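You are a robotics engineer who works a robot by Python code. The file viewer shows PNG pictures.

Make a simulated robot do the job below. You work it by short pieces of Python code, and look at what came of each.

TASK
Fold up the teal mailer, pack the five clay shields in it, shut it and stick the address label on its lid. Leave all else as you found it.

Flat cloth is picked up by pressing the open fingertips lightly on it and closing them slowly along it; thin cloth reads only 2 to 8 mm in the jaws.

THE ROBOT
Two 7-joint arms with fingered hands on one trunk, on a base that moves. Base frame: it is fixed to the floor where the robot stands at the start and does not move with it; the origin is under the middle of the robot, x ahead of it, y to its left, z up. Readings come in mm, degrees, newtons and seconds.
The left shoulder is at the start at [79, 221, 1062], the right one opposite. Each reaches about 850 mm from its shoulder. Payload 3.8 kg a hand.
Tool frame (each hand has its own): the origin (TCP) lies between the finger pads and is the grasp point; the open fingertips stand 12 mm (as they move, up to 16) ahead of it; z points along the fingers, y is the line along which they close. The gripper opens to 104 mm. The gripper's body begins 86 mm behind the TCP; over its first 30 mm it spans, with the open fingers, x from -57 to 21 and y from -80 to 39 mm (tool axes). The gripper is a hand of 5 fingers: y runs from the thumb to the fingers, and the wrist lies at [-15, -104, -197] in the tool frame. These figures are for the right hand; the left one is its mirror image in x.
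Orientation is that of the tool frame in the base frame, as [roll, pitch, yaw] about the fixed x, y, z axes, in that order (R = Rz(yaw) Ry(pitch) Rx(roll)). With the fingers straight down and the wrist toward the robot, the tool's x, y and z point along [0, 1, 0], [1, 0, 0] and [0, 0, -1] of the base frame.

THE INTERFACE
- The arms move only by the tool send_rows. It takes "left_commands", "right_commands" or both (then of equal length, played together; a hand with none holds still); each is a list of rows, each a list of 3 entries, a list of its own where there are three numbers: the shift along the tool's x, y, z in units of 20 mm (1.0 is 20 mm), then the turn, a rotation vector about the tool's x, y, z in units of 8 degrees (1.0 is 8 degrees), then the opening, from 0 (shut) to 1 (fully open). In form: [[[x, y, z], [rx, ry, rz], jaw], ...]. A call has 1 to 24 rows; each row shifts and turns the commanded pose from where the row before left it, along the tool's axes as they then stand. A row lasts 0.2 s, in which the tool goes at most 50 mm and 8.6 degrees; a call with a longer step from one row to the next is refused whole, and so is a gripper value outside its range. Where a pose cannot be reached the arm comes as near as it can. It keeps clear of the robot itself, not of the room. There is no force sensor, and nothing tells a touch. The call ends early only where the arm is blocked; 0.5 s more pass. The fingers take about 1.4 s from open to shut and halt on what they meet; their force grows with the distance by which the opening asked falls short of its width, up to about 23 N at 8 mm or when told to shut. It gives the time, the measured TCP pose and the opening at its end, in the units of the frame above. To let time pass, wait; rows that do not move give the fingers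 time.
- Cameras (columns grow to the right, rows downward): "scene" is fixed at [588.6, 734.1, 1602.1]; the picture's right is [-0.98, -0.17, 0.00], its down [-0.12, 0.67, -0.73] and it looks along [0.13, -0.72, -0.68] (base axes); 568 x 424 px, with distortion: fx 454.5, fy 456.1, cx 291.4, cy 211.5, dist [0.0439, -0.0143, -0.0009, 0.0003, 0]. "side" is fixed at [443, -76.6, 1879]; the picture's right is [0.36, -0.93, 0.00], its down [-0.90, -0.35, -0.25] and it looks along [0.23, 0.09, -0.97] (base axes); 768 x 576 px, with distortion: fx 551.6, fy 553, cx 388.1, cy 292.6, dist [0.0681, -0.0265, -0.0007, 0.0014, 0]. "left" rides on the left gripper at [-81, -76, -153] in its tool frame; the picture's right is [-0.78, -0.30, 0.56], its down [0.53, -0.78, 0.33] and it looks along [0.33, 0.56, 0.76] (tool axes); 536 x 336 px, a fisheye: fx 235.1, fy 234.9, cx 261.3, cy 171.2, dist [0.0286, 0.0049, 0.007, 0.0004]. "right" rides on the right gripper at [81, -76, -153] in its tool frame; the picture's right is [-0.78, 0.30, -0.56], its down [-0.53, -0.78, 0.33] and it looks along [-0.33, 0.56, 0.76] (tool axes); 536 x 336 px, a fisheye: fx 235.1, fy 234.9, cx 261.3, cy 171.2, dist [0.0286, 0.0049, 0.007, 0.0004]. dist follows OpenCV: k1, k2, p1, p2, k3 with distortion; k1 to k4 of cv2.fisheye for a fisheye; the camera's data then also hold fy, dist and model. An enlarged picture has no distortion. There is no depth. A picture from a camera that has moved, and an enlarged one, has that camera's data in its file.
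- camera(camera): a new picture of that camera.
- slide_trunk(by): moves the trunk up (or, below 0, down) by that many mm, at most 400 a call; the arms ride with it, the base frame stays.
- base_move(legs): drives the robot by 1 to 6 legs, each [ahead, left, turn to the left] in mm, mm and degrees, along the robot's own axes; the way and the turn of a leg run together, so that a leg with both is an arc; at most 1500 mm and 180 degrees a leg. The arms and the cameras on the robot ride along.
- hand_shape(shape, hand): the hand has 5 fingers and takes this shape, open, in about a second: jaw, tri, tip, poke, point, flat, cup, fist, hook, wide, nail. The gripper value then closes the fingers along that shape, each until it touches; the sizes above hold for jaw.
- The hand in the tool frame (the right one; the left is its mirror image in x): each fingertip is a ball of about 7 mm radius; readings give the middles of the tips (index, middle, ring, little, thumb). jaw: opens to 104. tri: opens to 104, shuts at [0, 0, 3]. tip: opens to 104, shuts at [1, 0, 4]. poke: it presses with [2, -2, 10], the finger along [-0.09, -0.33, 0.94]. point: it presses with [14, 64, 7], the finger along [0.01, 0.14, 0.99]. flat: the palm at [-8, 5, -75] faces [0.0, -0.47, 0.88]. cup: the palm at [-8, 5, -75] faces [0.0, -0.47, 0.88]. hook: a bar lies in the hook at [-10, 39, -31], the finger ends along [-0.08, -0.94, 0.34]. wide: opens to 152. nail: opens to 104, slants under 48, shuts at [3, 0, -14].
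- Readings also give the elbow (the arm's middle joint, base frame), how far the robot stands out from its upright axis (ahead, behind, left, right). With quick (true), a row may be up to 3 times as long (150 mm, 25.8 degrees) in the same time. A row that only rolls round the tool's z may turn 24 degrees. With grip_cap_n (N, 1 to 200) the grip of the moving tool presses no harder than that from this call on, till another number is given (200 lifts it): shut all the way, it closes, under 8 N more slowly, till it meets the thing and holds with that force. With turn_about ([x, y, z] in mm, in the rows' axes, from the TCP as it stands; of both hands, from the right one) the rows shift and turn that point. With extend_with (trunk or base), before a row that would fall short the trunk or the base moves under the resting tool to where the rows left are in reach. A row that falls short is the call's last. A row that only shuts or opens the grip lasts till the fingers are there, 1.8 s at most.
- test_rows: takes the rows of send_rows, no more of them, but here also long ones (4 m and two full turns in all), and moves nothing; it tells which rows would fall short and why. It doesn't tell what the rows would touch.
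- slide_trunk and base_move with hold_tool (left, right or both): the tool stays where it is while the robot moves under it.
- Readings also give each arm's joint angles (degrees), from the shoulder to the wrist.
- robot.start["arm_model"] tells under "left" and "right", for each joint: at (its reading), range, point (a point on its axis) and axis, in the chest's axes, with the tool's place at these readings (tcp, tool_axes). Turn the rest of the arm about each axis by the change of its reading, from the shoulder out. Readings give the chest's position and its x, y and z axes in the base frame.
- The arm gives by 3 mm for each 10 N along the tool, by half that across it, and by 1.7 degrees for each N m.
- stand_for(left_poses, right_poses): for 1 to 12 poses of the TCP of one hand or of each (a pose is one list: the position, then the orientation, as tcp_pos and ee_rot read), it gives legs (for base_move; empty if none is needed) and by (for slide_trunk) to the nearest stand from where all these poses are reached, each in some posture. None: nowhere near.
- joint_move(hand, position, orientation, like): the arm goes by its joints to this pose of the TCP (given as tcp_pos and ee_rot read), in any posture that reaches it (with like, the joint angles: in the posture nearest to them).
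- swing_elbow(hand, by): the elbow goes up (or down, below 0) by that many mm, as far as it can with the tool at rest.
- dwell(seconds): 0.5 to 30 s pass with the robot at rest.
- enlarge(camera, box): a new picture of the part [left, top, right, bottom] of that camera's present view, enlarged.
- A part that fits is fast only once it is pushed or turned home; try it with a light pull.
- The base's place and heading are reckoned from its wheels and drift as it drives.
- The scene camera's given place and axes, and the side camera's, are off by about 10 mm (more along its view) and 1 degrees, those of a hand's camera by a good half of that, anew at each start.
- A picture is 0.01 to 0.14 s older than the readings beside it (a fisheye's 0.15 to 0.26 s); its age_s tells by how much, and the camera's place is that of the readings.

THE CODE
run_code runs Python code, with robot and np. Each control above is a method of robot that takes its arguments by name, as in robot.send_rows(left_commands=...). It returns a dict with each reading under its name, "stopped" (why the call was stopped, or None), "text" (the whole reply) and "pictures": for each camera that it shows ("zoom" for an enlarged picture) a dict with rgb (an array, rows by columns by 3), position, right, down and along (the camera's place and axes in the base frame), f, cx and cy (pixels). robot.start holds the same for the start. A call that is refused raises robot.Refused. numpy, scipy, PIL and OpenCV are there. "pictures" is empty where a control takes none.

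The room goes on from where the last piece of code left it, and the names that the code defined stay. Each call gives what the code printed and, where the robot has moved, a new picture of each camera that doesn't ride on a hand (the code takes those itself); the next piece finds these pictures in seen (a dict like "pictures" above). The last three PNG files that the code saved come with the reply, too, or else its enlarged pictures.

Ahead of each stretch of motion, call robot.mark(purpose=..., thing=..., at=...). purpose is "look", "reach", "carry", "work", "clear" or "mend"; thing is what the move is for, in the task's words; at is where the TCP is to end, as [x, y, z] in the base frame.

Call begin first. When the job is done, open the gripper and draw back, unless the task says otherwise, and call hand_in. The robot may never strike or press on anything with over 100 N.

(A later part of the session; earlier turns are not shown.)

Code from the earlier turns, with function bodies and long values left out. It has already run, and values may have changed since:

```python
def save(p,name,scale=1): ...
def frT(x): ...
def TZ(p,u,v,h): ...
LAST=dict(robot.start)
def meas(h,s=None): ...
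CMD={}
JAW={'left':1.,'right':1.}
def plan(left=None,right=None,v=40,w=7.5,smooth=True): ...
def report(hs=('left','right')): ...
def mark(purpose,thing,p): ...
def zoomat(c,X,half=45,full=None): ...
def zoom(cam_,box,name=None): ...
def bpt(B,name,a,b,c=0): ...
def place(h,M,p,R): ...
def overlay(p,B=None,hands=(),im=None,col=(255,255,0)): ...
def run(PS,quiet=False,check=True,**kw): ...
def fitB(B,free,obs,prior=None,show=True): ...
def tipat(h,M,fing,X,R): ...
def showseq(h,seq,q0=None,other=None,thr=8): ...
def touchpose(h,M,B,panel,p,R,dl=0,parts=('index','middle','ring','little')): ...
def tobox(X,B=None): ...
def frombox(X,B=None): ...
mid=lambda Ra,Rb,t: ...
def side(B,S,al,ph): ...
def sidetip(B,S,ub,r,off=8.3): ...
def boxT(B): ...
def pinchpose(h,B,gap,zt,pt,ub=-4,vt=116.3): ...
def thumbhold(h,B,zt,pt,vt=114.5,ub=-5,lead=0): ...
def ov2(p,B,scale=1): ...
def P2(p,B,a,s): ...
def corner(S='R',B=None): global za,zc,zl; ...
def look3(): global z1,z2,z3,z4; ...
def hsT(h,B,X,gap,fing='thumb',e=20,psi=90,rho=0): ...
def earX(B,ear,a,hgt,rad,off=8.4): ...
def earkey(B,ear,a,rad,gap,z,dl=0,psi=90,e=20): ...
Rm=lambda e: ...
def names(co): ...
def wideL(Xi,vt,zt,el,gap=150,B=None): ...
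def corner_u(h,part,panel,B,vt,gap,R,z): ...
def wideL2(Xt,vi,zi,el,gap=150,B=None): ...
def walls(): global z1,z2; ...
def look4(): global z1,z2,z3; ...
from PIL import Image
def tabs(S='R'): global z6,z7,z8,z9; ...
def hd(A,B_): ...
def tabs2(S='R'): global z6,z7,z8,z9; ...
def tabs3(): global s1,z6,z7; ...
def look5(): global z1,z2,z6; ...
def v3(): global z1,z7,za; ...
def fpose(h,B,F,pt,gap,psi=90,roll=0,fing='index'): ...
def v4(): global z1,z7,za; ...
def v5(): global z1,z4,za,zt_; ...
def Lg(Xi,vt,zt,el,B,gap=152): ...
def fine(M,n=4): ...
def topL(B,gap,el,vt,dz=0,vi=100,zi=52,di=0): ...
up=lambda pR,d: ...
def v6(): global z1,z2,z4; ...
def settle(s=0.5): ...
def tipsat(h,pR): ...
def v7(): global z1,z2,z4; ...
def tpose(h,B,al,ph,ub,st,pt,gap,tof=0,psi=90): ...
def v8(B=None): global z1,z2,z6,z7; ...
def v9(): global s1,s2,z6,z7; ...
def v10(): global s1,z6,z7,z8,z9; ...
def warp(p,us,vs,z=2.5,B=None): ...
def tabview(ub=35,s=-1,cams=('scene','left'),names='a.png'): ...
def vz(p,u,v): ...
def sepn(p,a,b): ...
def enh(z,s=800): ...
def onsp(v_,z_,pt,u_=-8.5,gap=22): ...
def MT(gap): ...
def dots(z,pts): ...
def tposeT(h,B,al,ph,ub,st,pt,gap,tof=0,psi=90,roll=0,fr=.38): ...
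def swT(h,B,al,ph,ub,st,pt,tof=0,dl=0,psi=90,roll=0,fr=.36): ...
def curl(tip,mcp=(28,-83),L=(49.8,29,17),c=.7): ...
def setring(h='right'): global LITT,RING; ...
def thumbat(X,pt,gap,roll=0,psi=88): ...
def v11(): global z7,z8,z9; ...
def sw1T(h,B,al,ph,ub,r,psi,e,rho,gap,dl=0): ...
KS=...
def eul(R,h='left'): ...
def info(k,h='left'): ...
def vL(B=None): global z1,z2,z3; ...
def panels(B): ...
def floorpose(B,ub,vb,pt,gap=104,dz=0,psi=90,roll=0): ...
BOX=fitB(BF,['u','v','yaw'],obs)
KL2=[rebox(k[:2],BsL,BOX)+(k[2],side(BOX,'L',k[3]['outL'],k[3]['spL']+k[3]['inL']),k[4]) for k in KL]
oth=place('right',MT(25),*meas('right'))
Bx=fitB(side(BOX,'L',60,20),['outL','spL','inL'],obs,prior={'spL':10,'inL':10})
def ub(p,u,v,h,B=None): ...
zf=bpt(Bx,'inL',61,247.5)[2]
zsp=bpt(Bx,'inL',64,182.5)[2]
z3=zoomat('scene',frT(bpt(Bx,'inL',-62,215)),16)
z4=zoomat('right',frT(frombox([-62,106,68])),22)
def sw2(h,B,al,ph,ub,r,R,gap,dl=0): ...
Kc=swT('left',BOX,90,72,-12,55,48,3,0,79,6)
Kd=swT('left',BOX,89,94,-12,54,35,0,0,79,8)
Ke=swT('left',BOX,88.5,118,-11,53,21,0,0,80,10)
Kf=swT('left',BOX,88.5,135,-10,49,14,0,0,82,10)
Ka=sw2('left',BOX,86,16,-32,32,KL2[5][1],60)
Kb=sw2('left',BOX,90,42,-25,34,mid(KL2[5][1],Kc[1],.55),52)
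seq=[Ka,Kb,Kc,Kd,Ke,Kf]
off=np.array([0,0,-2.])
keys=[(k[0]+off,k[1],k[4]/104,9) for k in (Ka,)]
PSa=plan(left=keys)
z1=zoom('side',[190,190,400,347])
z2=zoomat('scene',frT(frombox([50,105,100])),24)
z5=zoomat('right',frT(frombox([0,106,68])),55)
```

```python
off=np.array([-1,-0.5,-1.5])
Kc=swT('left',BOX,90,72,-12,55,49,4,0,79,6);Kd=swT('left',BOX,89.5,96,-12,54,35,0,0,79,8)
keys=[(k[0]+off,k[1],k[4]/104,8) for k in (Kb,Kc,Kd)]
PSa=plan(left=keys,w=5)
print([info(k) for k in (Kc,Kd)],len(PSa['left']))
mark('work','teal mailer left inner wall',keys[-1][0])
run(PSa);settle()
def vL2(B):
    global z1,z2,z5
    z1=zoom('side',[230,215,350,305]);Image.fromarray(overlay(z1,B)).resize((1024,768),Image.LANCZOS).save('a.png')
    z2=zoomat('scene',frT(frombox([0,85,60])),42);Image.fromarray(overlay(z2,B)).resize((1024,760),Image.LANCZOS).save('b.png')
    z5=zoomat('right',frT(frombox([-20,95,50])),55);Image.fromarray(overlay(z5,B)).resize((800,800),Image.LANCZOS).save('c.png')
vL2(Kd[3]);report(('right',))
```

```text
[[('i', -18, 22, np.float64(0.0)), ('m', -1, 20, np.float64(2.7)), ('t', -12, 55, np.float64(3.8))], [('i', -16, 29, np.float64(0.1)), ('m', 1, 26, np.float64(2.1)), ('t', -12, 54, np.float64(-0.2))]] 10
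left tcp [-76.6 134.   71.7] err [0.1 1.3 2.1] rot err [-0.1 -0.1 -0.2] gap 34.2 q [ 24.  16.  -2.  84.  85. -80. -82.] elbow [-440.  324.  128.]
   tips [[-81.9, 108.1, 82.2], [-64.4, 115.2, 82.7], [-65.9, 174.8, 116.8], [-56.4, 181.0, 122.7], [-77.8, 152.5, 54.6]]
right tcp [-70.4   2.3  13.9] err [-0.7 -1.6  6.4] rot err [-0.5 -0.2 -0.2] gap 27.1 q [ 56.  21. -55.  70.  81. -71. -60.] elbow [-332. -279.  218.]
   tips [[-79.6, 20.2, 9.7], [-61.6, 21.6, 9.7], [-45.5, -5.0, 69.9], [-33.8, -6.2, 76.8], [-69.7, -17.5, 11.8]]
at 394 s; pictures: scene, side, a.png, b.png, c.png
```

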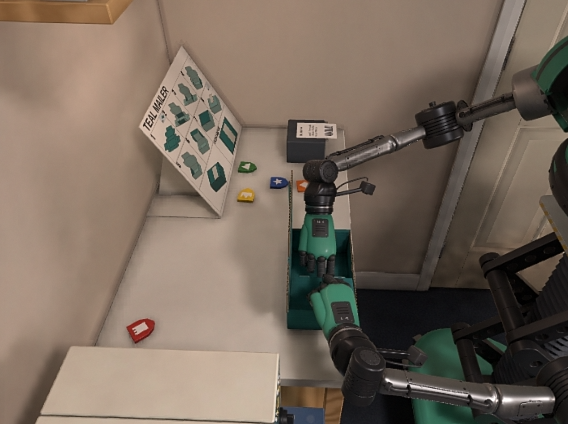

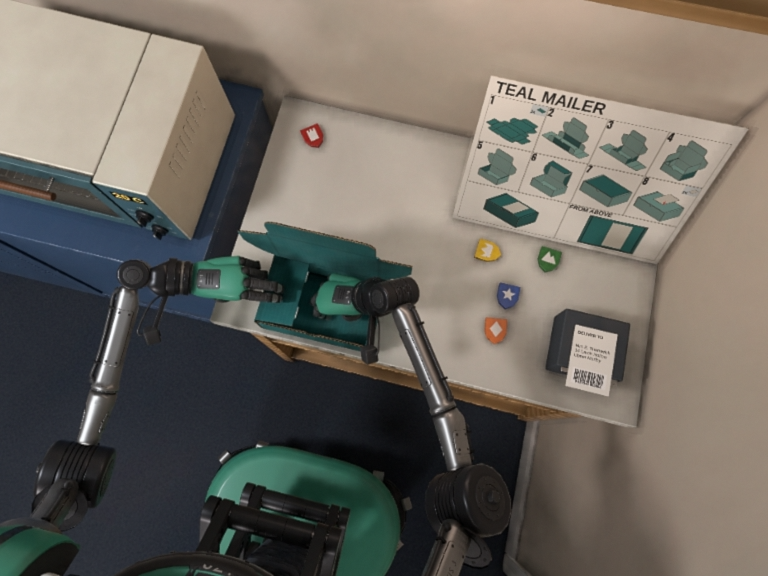

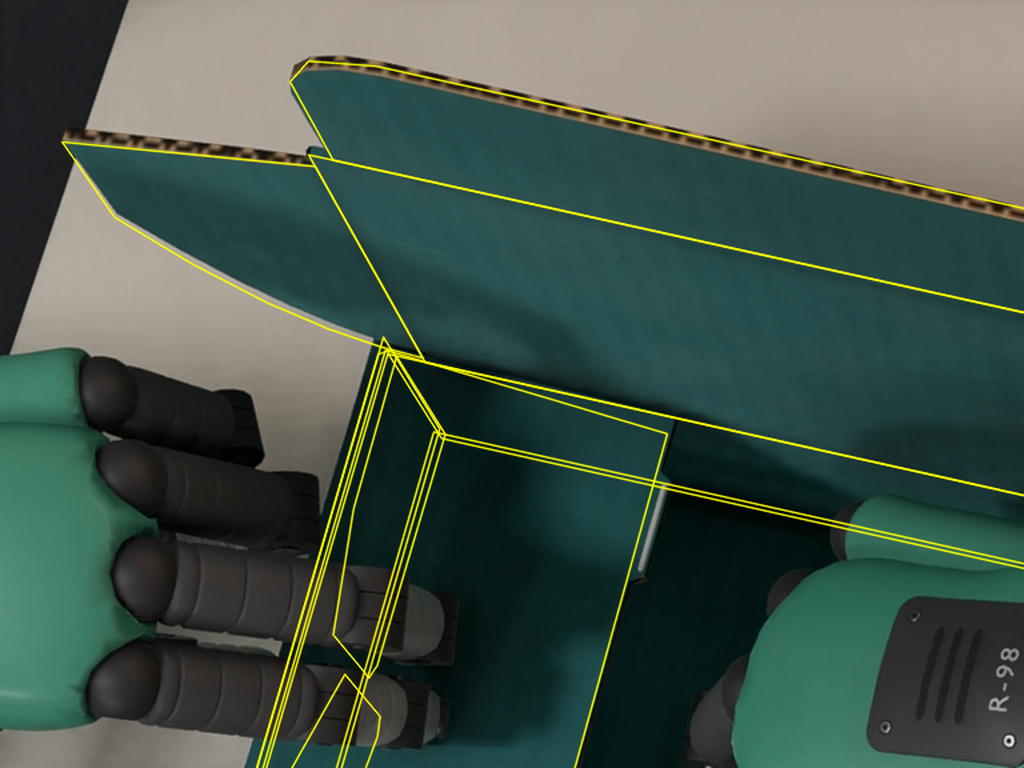

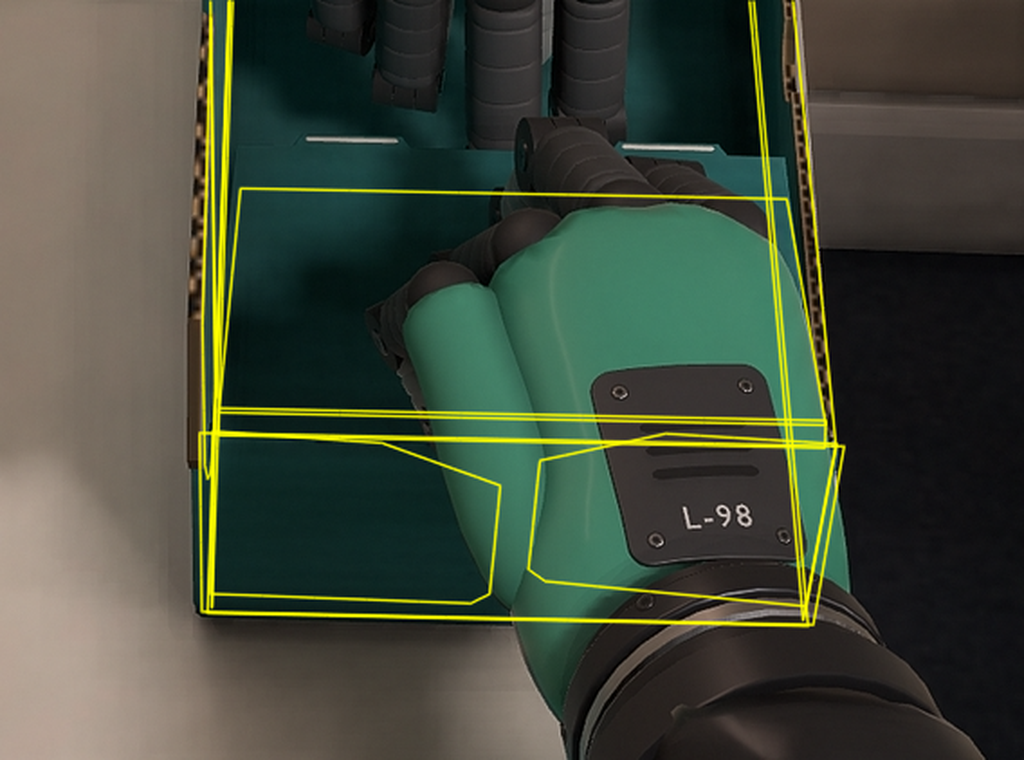

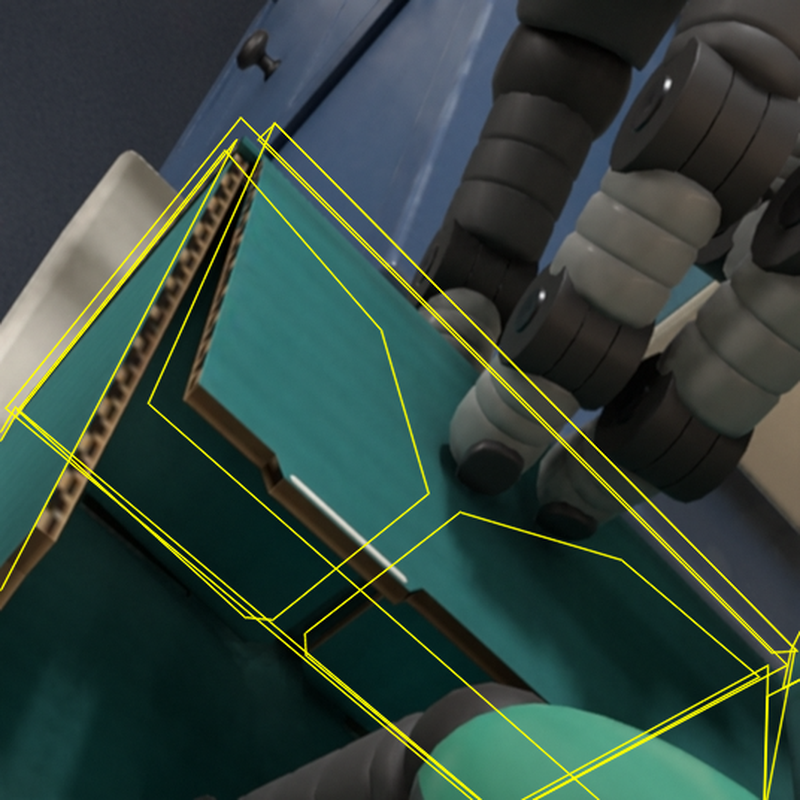

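```python
ks=568/1024;k1=768/1024;k5=536/800
obs=[(z2,'outL',68,108,195*ks,612*ks,-1.2),(z2,'inL',61,247.5,236*ks,143*ks,-1),(z2,'inL',-61,247.5,784*ks,157*ks,-1),(z1,'inL',61,247.5,676*k1,421*k1,-1),(z1,'lid',263.5,97.5,308*k1,150*k1),(z5,'inL',-61,247.5,196*k5,384*k5,-1.2),(z5,'outL',-68,176.5,240*k5,137*k5,-1)]
Bx=fitB(dict(Kd[3],spL=32,inL=55),['u','v','yaw','outL','inL'],obs,prior={'yaw':1.5,'outL':1.5})
print(info((*meas('left'),fine(MT(34.5)),Bx)))
BOX.update({k:Bx[k] for k in('u','v','yaw')})
setring('left')
KE=[swT('left',BOX,al,ph,-10,st,pt,0,0,psi,10) for al,ph,st,pt,psi in[(89,118,53,20,82),(89,135,49,14,86),(89,152,44,14,90),(89.3,166,39,16,90),(89.7,177,36,19,90)]]
for k in KE: print(k[3]['outL'],round(k[3]['spL']+k[3]['inL']),round(k[4],1),info(k))
showseq('left',KE,other=oth,thr=12);
```

```text
{'u': -61.8, 'v': 33.6, 'yaw': 1.4, 'outL': 91.4, 'inL': 55.4} res [ 0.5  0.4 -0.3  0.9 -0.3 -0.5  0.7 -0.5  1.6 -0.6 -0.4 -0.6  0.1 -1.6]
[('i', -18, 26, np.float64(-2.2)), ('m', -1, 23, np.float64(0.2)), ('t', -14, 54, np.float64(4.2))]
89 118 31.3 [('i', -15, 32, np.float64(0.0)), ('m', 2, 29, np.float64(1.6)), ('t', -10, 53, np.float64(-0.2))]
89 135 27.1 [('i', -17, 32, np.float64(0.0)), ('m', 0, 29, np.float64(1.3)), ('t', -10, 49, np.float64(-0.2))]
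89 152 20.8 [('i', -20, 30, np.float64(0.0)), ('m', -2, 28, np.float64(1.5)), ('t', -10, 44, np.float64(-0.2))]
89.3 166 15.1 [('i', -20, 30, np.float64(0.0)), ('m', -2, 27, np.float64(0.8)), ('t', -10, 39, np.float64(-0.2))]
89.7 177 10.0 [('i', -20, 30, np.float64(0.0)), ('m', -2, 27, np.float64(0.2)), ('t', -10, 36, np.float64(-0.2))]
[-73. 129.  64.] [ 33.  33. -26.  90.  88. -66. -70.] e 0 d 483 oth 38 {'thumb/outL': 0.0, 'index/inL': 0.2, 'middle/inL': 1.8, 'thumb/efL': 7.9, 'thumb/spL': 8.6, 'thumb/ebL': 9.8}
[-74. 130.  58.] [ 40.  37. -35.  88.  89. -66. -69.] e 0 d 487 oth 34 {'thumb/outL': -0.0, 'index/inL': 0.2, 'middle/inL': 1.5, 'thumb/efL': 7.8, 'thumb/ebL': 9.2, 'thumb/spL': 11.3}
[-75. 133.  52.] [ 41.  37. -37.  85.  92. -68. -74.] e 0 d 497 oth 36 {'thumb/outL': 0.0, 'index/inL': 0.2, 'middle/inL': 1.7, 'thumb/efL': 7.7, 'thumb/ebL': 9.1, 'middle/efL': 10.5, 'index/efL': 11.1, 'ring/inL': 11.2, 'ring/spL': 11.2}
[-75. 136.  47.] [ 40.  36. -35.  84.  94. -68. -77.] e 0 d 502 oth 39 {'thumb/outL': -0.0, 'index/inL': 0.2, 'middle/inL': 1.0, 'middle/efL': 4.8, 'index/efL': 5.6, 'ring/inL': 6.6, 'ring/spL': 6.6, 'thumb/efL': 7.4, 'thumb/ebL': 9.0, 'ring/outL': 9.4, 'middle/ebL': 10.9}
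[-76. 139.  44.] [ 38.  34. -32.  82.  95. -70. -81.] e 0 d 508 oth 43 {'middle/efL': -0.0, 'thumb/outL': -0.0, 'index/inL': 0.2, 'middle/inL': 0.4, 'index/efL': 0.7, 'ring/spL': 4.4, 'ring/inL': 4.4, 'middle/ebL': 6.3, 'ring/outL': 6.5, 'thumb/efL': 7.1, 'index/outL': 7.2, 'thumb/inL': 7.2, 'middle/outL': 7.2, 'thumb/ebL': 8.8, 'index/spL': 10.7}
at 394 s; pictures: none, as the robot has not moved
```

```python
z6=zoomat('left',frT(frombox([-35,105,45])),50);Image.fromarray(overlay(z6,Bx,hands=[place('left',MT(34.5),*meas('left'))])).resize((900,900),Image.LANCZOS).save('a.png');enh(z6,900).save('b.png')
z7=zoomat('right',frT(frombox([-35,101,5])),25);enh(z7,800).save('c.png')
```

```text
at 394 s; pictures: a.png, b.png, c.png
```

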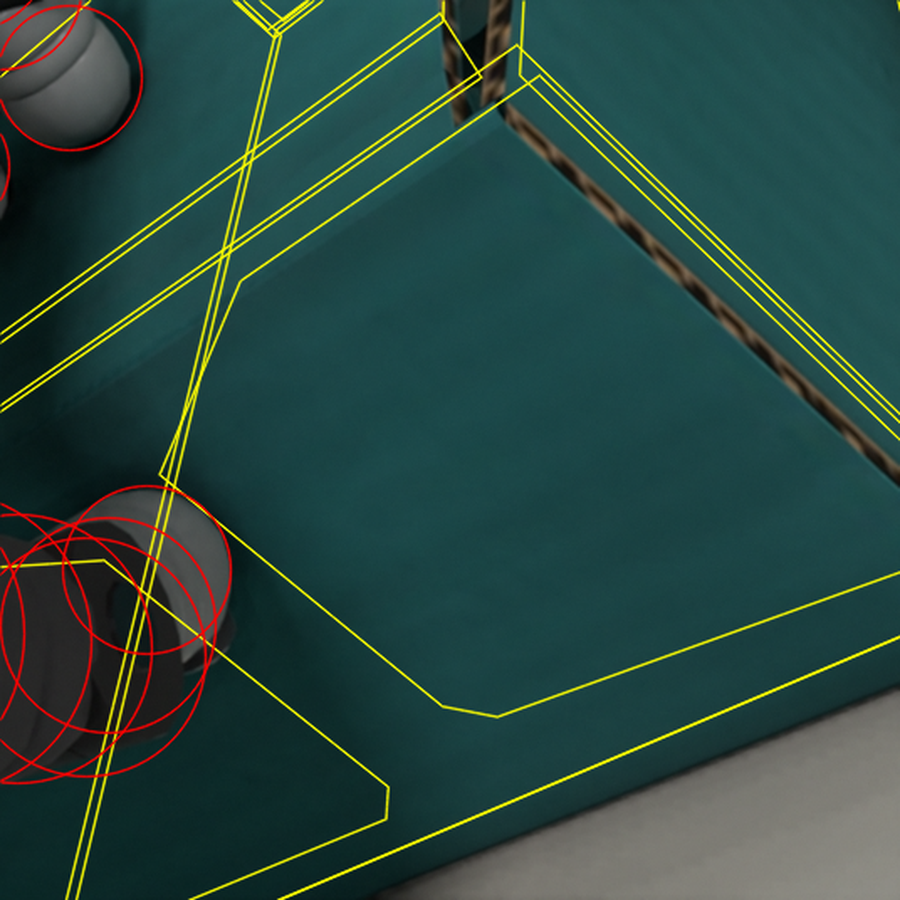

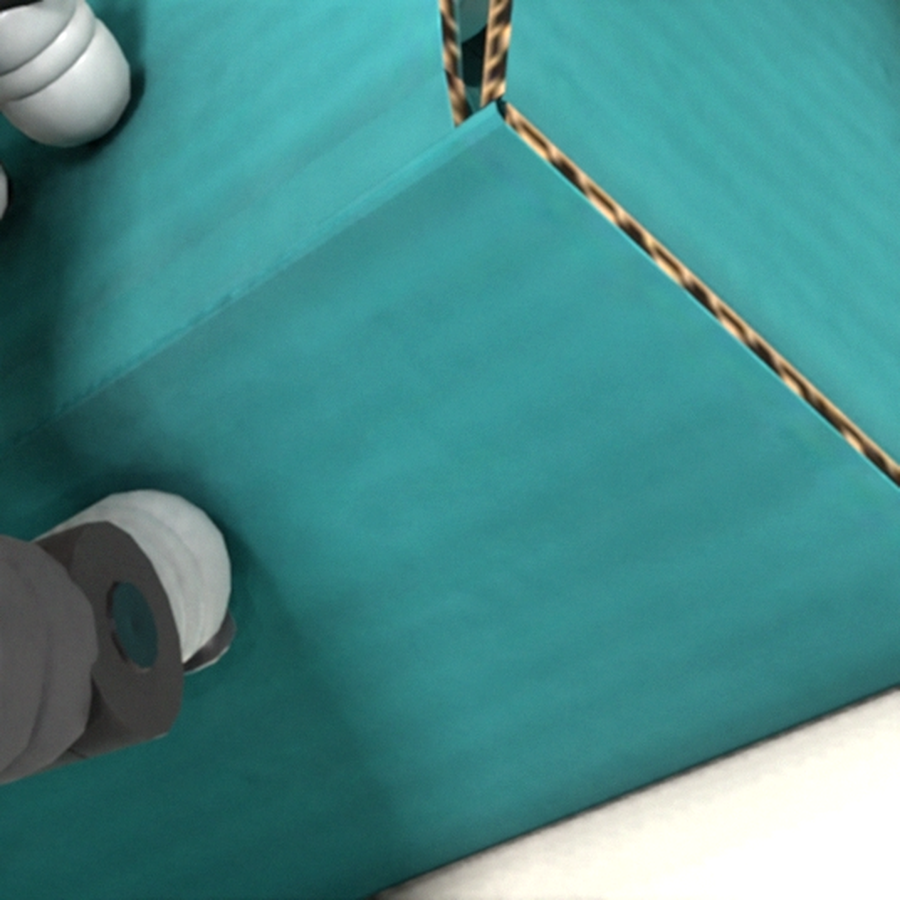

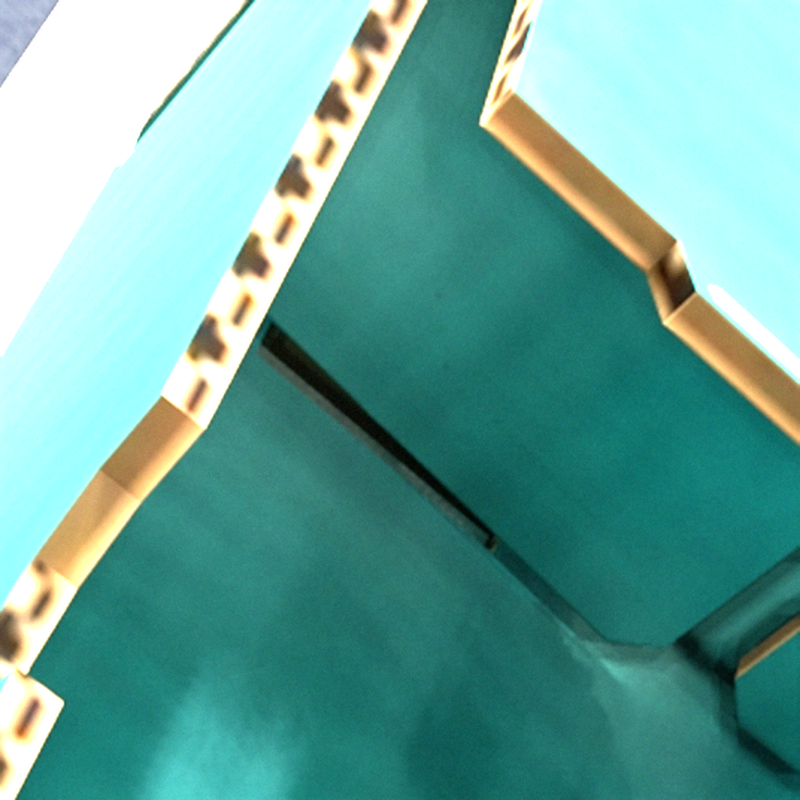

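```python
BOX['v']=35.2
KE=[swT('left',BOX,al,ph,-10,st,pt,0,0,psi,10) for al,ph,st,pt,psi in[(89.3,118,53,20,82),(89.3,135,49,14,86),(89.3,152,44,14,90),(89.5,166,39,16,90),(89.7,177,36,19,90)]]
off=np.array([0,-1.,-1.5])
keys=[(k[0]+off,k[1],k[4]/104,7) for k in KE[:3]]
PSa=plan(left=keys,w=4.5)
mark('work','teal mailer left inner wall',keys[-1][0])
run(PSa);settle()
def vL3(B):
    global z1,z5,z6
    z6=zoomat('left',frT(frombox([-35,105,45])),50);enh(z6,700).save('a.png')
    z5=zoomat('right',frT(frombox([-10,98,35])),50);Image.fromarray(np.hstack([np.array(Image.fromarray(overlay(z5,B)).resize((700,700),Image.LANCZOS)),np.array(enh(z5,700))])).save('b.png')
    z1=zoom('side',[235,235,335,335]);enh(z1,900).save('c.png')
vL3(KE[2][3]);report(('right',))
```

```text
left tcp [-73.2 134.2  54.2] err [2.3 0.4 3.8] rot err [-0.2 -0.3 -0.1] gap 29.7 q [ 32.  20. -14.  85.  72. -84. -77.] elbow [-408.  339.  149.]
   tips [[-81.2, 111.9, 55.2], [-63.7, 112.8, 57.4], [-59.0, 155.6, 114.3], [-49.3, 158.9, 120.8], [-71.8, 150.1, 48.4]]
right tcp [-69.6   4.4  14.7] err [0.2 0.5 7.2] rot err [-0.4 -0.3 -0.1] gap 25.7 q [ 56.  21. -55.  70.  81. -71. -60.] elbow [-329. -280.  221.]
   tips [[-79.0, 23.5, 11.1], [-60.7, 23.8, 10.5], [-44.6, -2.3, 70.5], [-33.9, -3.6, 76.8], [-69.6, -15.3, 11.6]]
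at 396 s; pictures: scene, side, a.png, b.png, c.png
```

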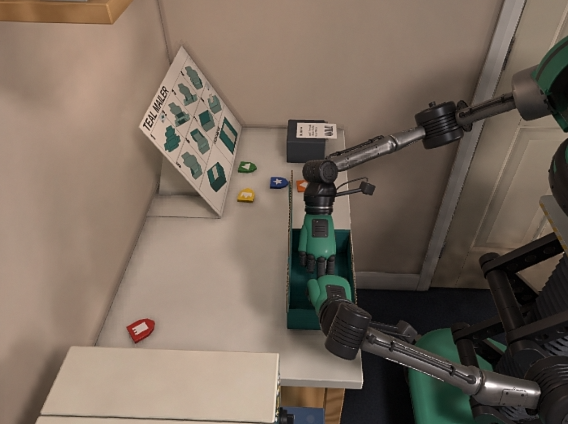

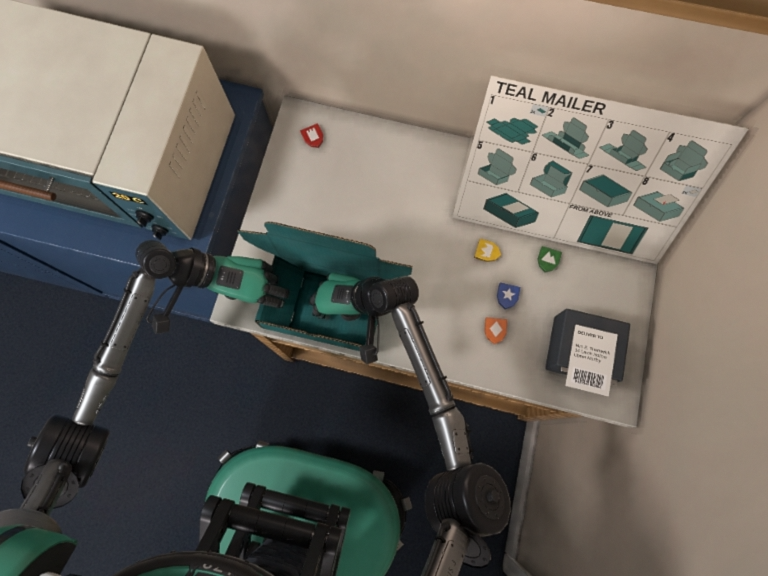

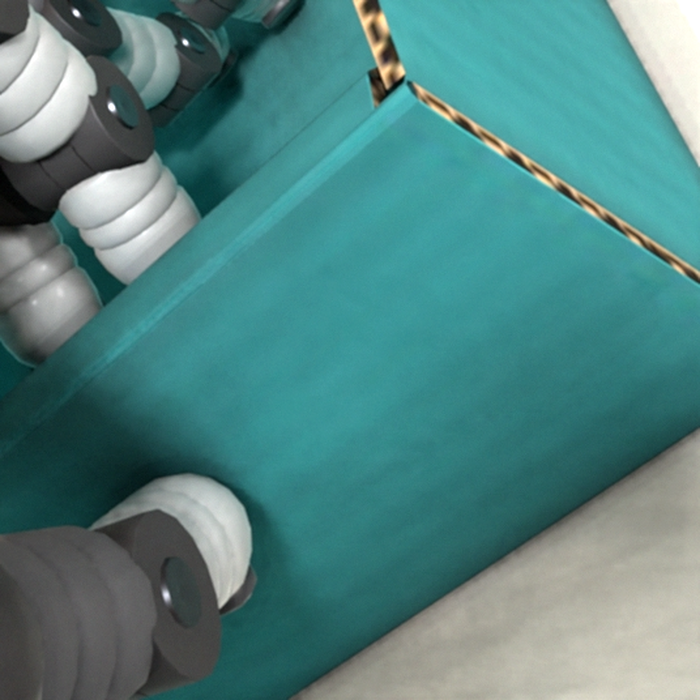

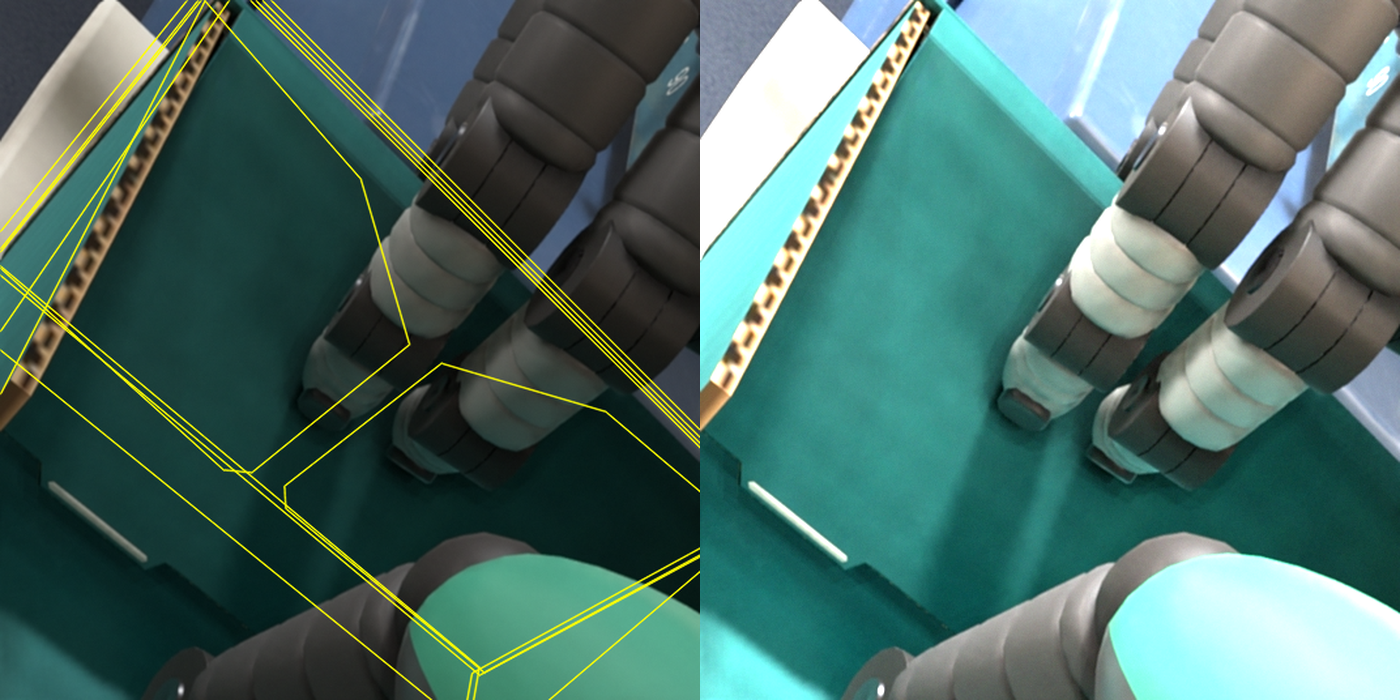

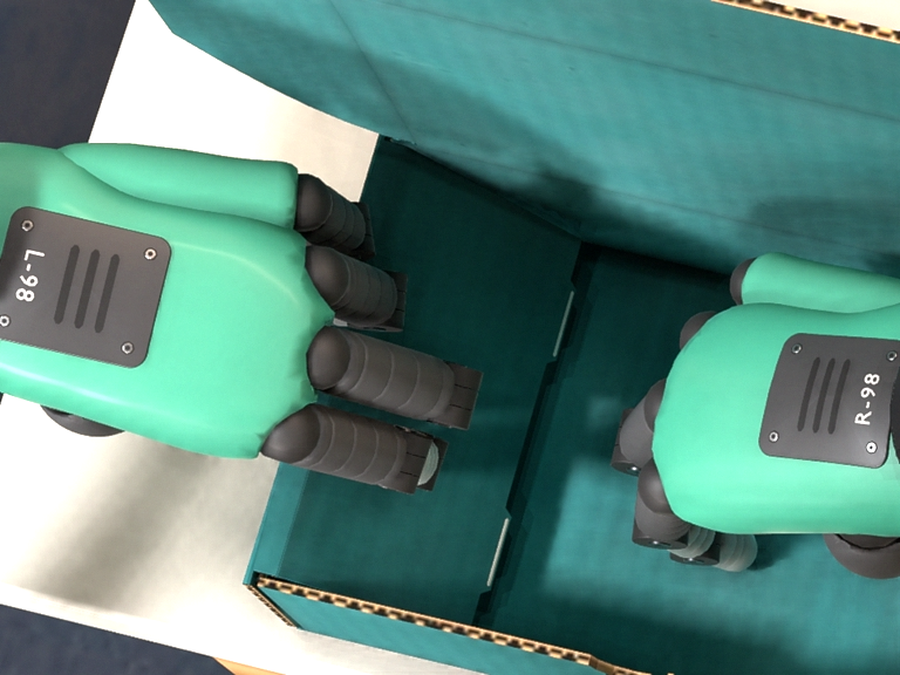

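```python
report(('left',));print(JAW['left']*104)
k5=536/700;k1=768/900
obs=[(z1,'inL',61,247.5,581*k1,243*k1,-1),(z1,'inL',-61,247.5,472*k1,624*k1,-1),(z1,'outL',-68,176.5,245*k1,583*k1,-1.2),(z1,'outL',68,176.5,380*k1,137*k1,-1.2),(z5,'inL',-47,247.5,41*k5,462*k5,-1.2),(z6,'outL',-68,176.5,408*k5,85*k5,-1.2)]
Bx=fitB(dict(KE[2][3],spL=60,inL=78),['u','v','yaw','outL','inL','spL'],obs,prior={'yaw':1.5,'outL':1.5,'spL':10})
print(info((*meas('left'),fine(MT(LAST['left_finger_gap'])),Bx)))
z2=zoomat('scene',frT(frombox([55,95,60])),16);enh(z2,800).save('a.png')
z3=zoomat('side',frT(frombox([58,90,60])),16);enh(z3,800).save('b.png')
z4=zoomat('side',frT(frombox([-60,90,60])),16);enh(z4,800).save('c.png')
```

```text
left tcp [-73.4 134.4  53.9] err [2.1 0.6 3.5] rot err [-0.1 -0.2 -0.1] gap 29.5 q [ 32.  20. -14.  85.  72. -84. -77.] elbow [-408.  339.  149.]
   tips [[-81.3, 112.0, 54.9], [-64.0, 113.3, 58.0], [-59.0, 155.6, 114.0], [-49.4, 158.9, 120.5], [-72.0, 150.2, 48.1]]
20.7275390625
{'u': -61.8, 'v': 33.5, 'yaw': 1.0, 'outL': 89.5, 'inL': 39.1, 'spL': 96.4} res [ 0.  -1.8 -0.4  3.3  0.5  0.7  0.5 -3.2  1.9 -3.   0.1 -1. ]
[('i', -18, 27, np.float64(-2.3)), ('m', -1, 25, np.float64(-0.2)), ('t', -8, 45, np.float64(5.3))]
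at 396 s; pictures: a.png, b.png, c.png
```

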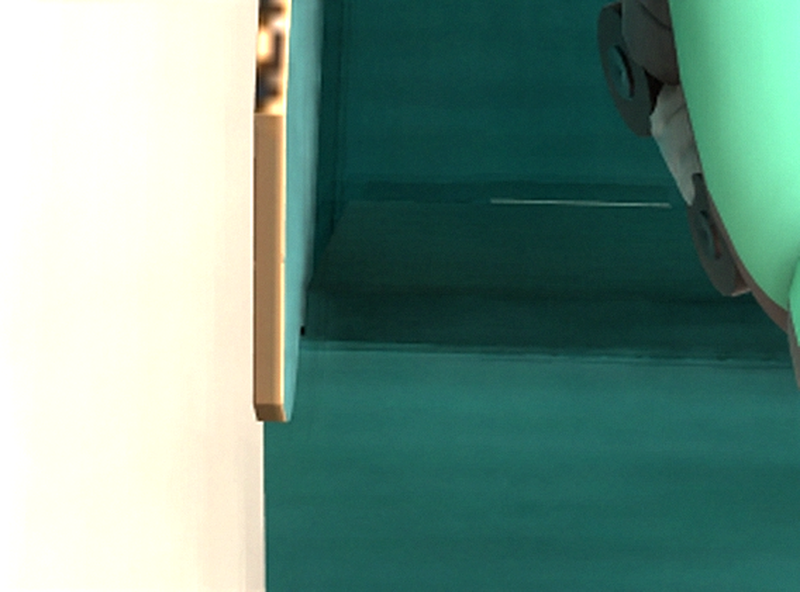

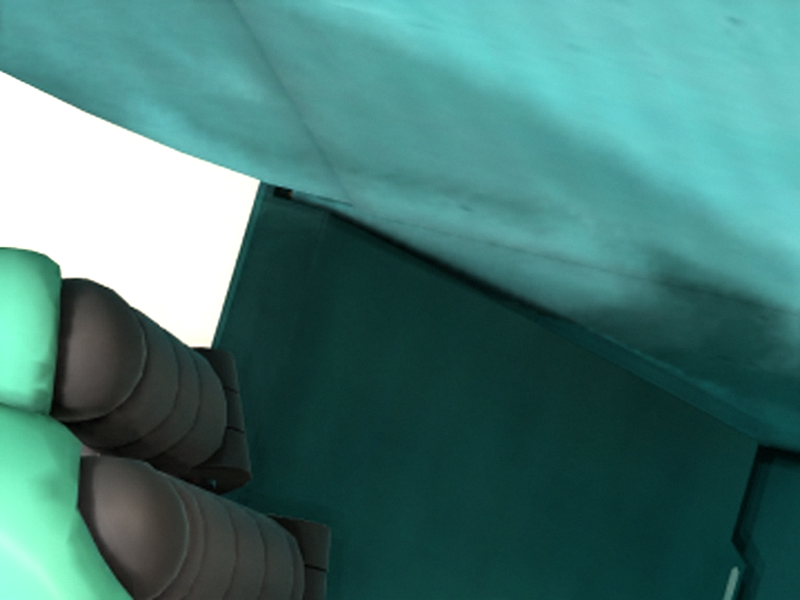

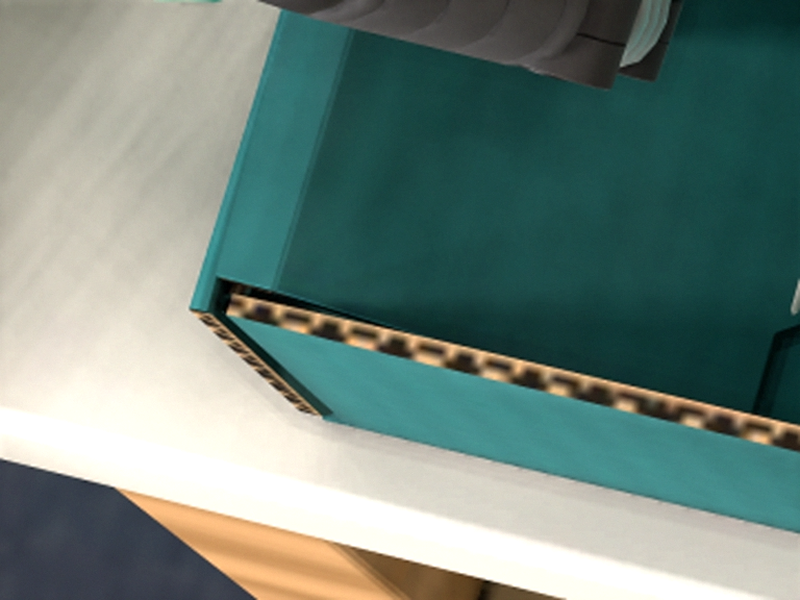

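```python
off=np.array([-1,-0.5,-4.])
keys=[(k[0]+off,k[1],k[4]/104,3.5) for k in KE[3:]]
PSa=plan(left=keys,w=3)
for p,R,j in PSa['left']: print(np.round(p,1),round(j*104,1),end='; ')
mark('work','teal mailer left inner wall',keys[-1][0])
run(PSa,grip_cap_n=10);settle()
vL3(KE[4][3]);report()
```

```text
[-75.8 134.3  48.6] 19.5; [-76.2 135.4  45.8] 17.4; [-76.5 136.9  43.2] 15.3; [-76.5 138.7  40.8] 11.7; [-76.5 139.8  39.8] 10.0; left tcp [-74.8 139.5  43.5] err [ 1.7 -0.3  3.7] rot err [ 0.  0. -0.] gap 23.1 q [ 31.  19. -12.  81.  77. -84. -82.] elbow [-415.  338.  148.]
   tips [[-82.8, 118.9, 44.8], [-66.0, 121.2, 48.0], [-61.0, 166.2, 105.9], [-50.7, 168.1, 111.5], [-75.0, 149.1, 39.3]]
left tcp [-74.9 139.4  43.7] err [ 1.6 -0.4  3.9] rot err [ 0.  0. -0.] gap 21.9 q [ 31.  19. -12.  81.  77. -84. -82.] elbow [-415.  338.  148.]
   tips [[-82.3, 119.2, 44.7], [-66.2, 121.2, 48.2], [-60.1, 165.3, 107.9], [-49.4, 168.7, 113.9], [-74.4, 149.3, 39.4]]
right tcp [-69.9   4.5  15. ] err [-0.2  0.6  7.5] rot err [-0.3 -0.3 -0.1] gap 24.8 q [ 56.  21. -55.  70.  81. -71. -60.] elbow [-329. -280.  221.]
   tips [[-79.4, 23.6, 11.4], [-61.1, 23.9, 10.9], [-45.0, -2.3, 70.7], [-34.3, -3.6, 77.1], [-69.7, -15.8, 11.5]]
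at 398 s; pictures: scene, side, a.png, b.png, c.png
```

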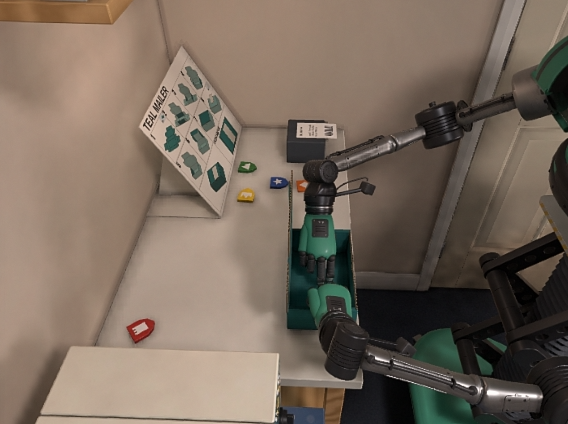

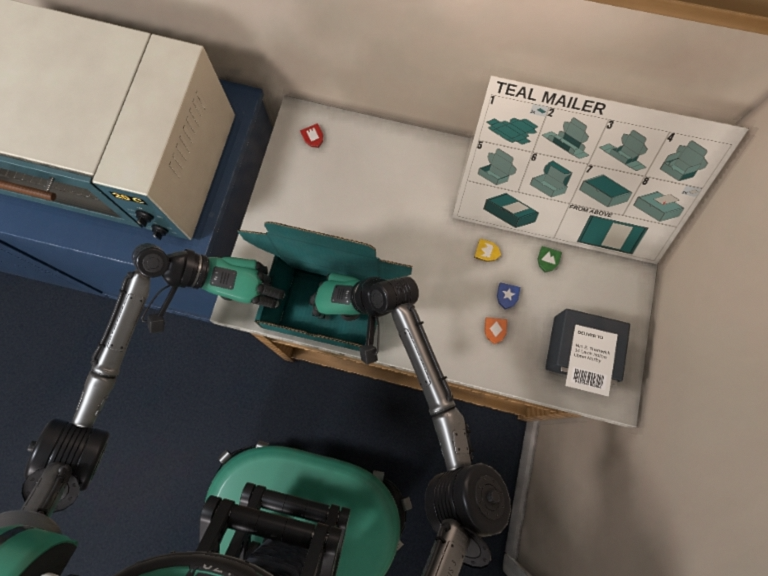

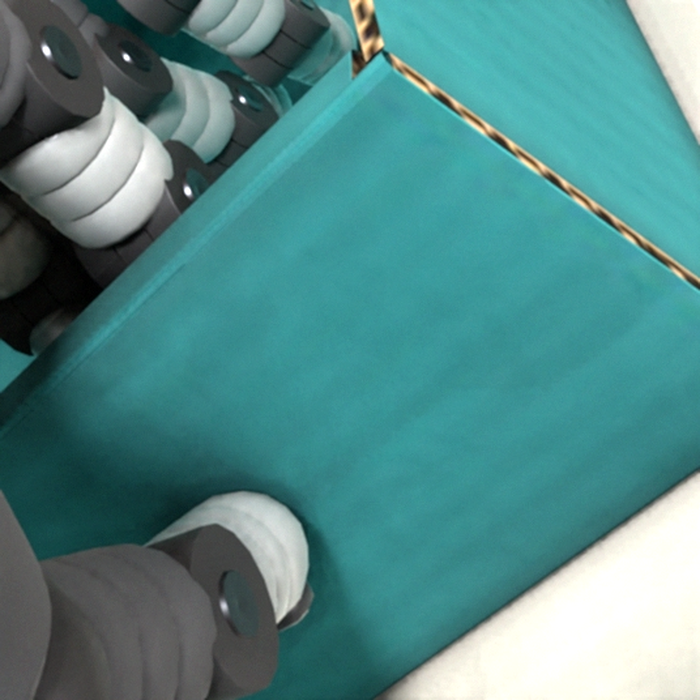

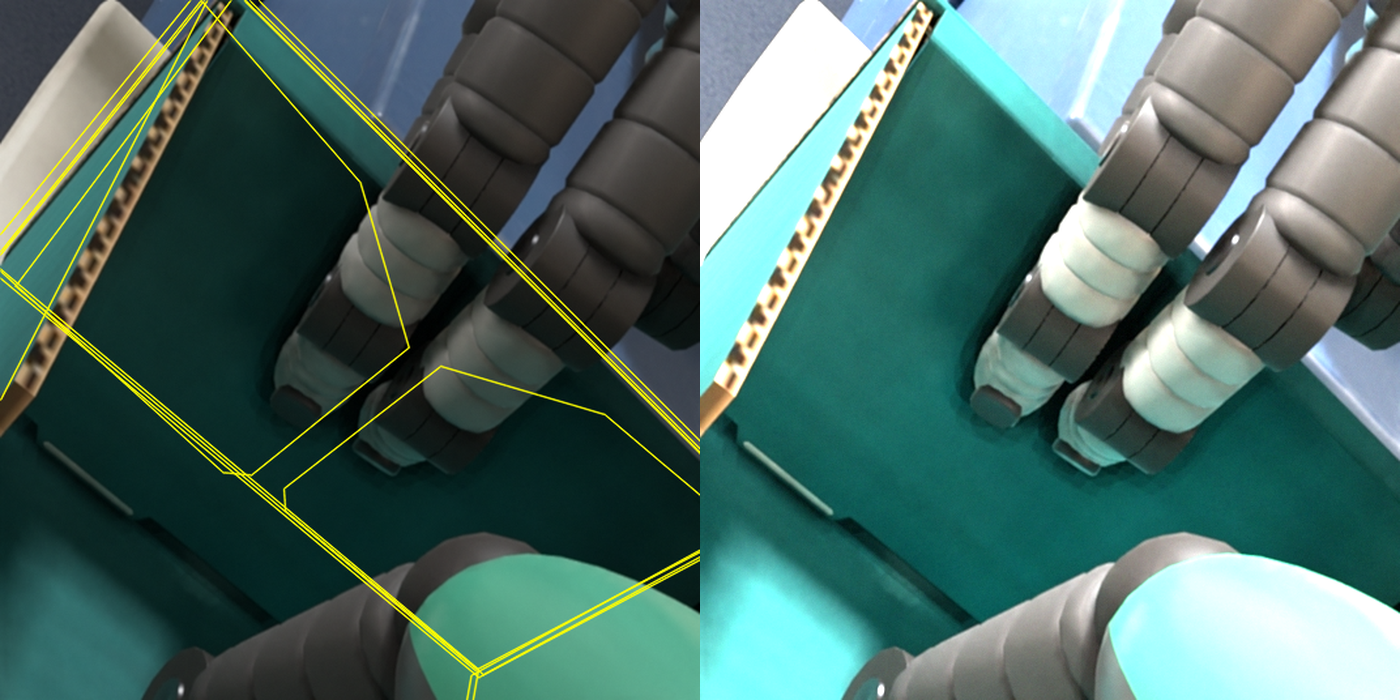

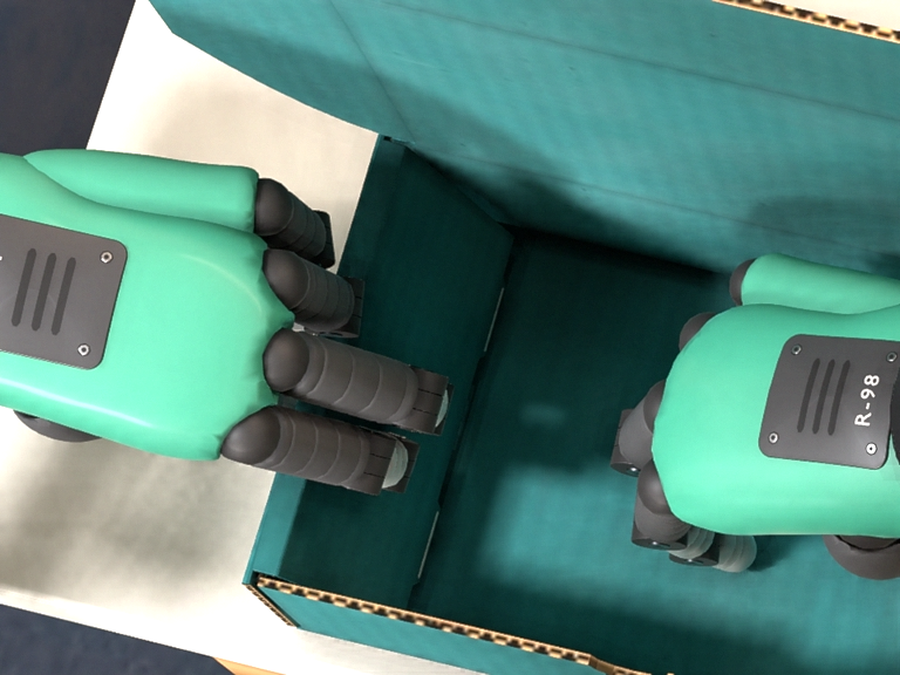

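```python
c=CMD['left']
PSa={'left':[(c[0]+[0,0.3*i,-0.8*i],c[1],5/104) for i in (1,2,3)]+[(c[0]+[0,.9,-2.4],c[1],5/104)]*2}
mark('work','teal mailer left inner wall',PSa['left'][-1][0])
run(PSa,grip_cap_n=200);settle()
vL3(KE[4][3]);report()
```

```text
left tcp [-74.8 139.5  43.2] err [ 1.7 -1.2  5.8] rot err [ 0.  -0.2  0.2] gap 20.6 q [ 31.  19. -12.  81.  77. -84. -82.] elbow [-415.  338.  148.]
   tips [[-83.9, 120.4, 45.1], [-65.4, 121.1, 47.9], [-61.5, 164.3, 106.4], [-49.6, 168.8, 113.5], [-75.0, 148.4, 39.8]]
left tcp [-74.8 139.4  43.1] err [ 1.7 -1.3  5.7] rot err [-0.1 -0.2  0. ] gap 20.6 q [ 31.  19. -12.  81.  77. -84. -82.] elbow [-415.  338.  148.]
   tips [[-84.5, 121.1, 44.7], [-65.0, 121.7, 48.5], [-61.5, 164.3, 106.2], [-49.6, 168.8, 113.3], [-74.9, 148.3, 39.7]]
right tcp [-70.4   5.   15.4] err [-0.6  1.1  7.9] rot err [-0.3 -0.3 -0.1] gap 24.8 q [ 56.  21. -55.  70.  81. -71. -60.] elbow [-329. -280.  221.]
   tips [[-79.9, 24.1, 11.8], [-61.6, 24.4, 11.3], [-45.5, -1.8, 71.1], [-34.8, -3.1, 77.5], [-70.1, -15.4, 11.9]]
at 400 s; pictures: scene, side, a.png, b.png, c.png
```

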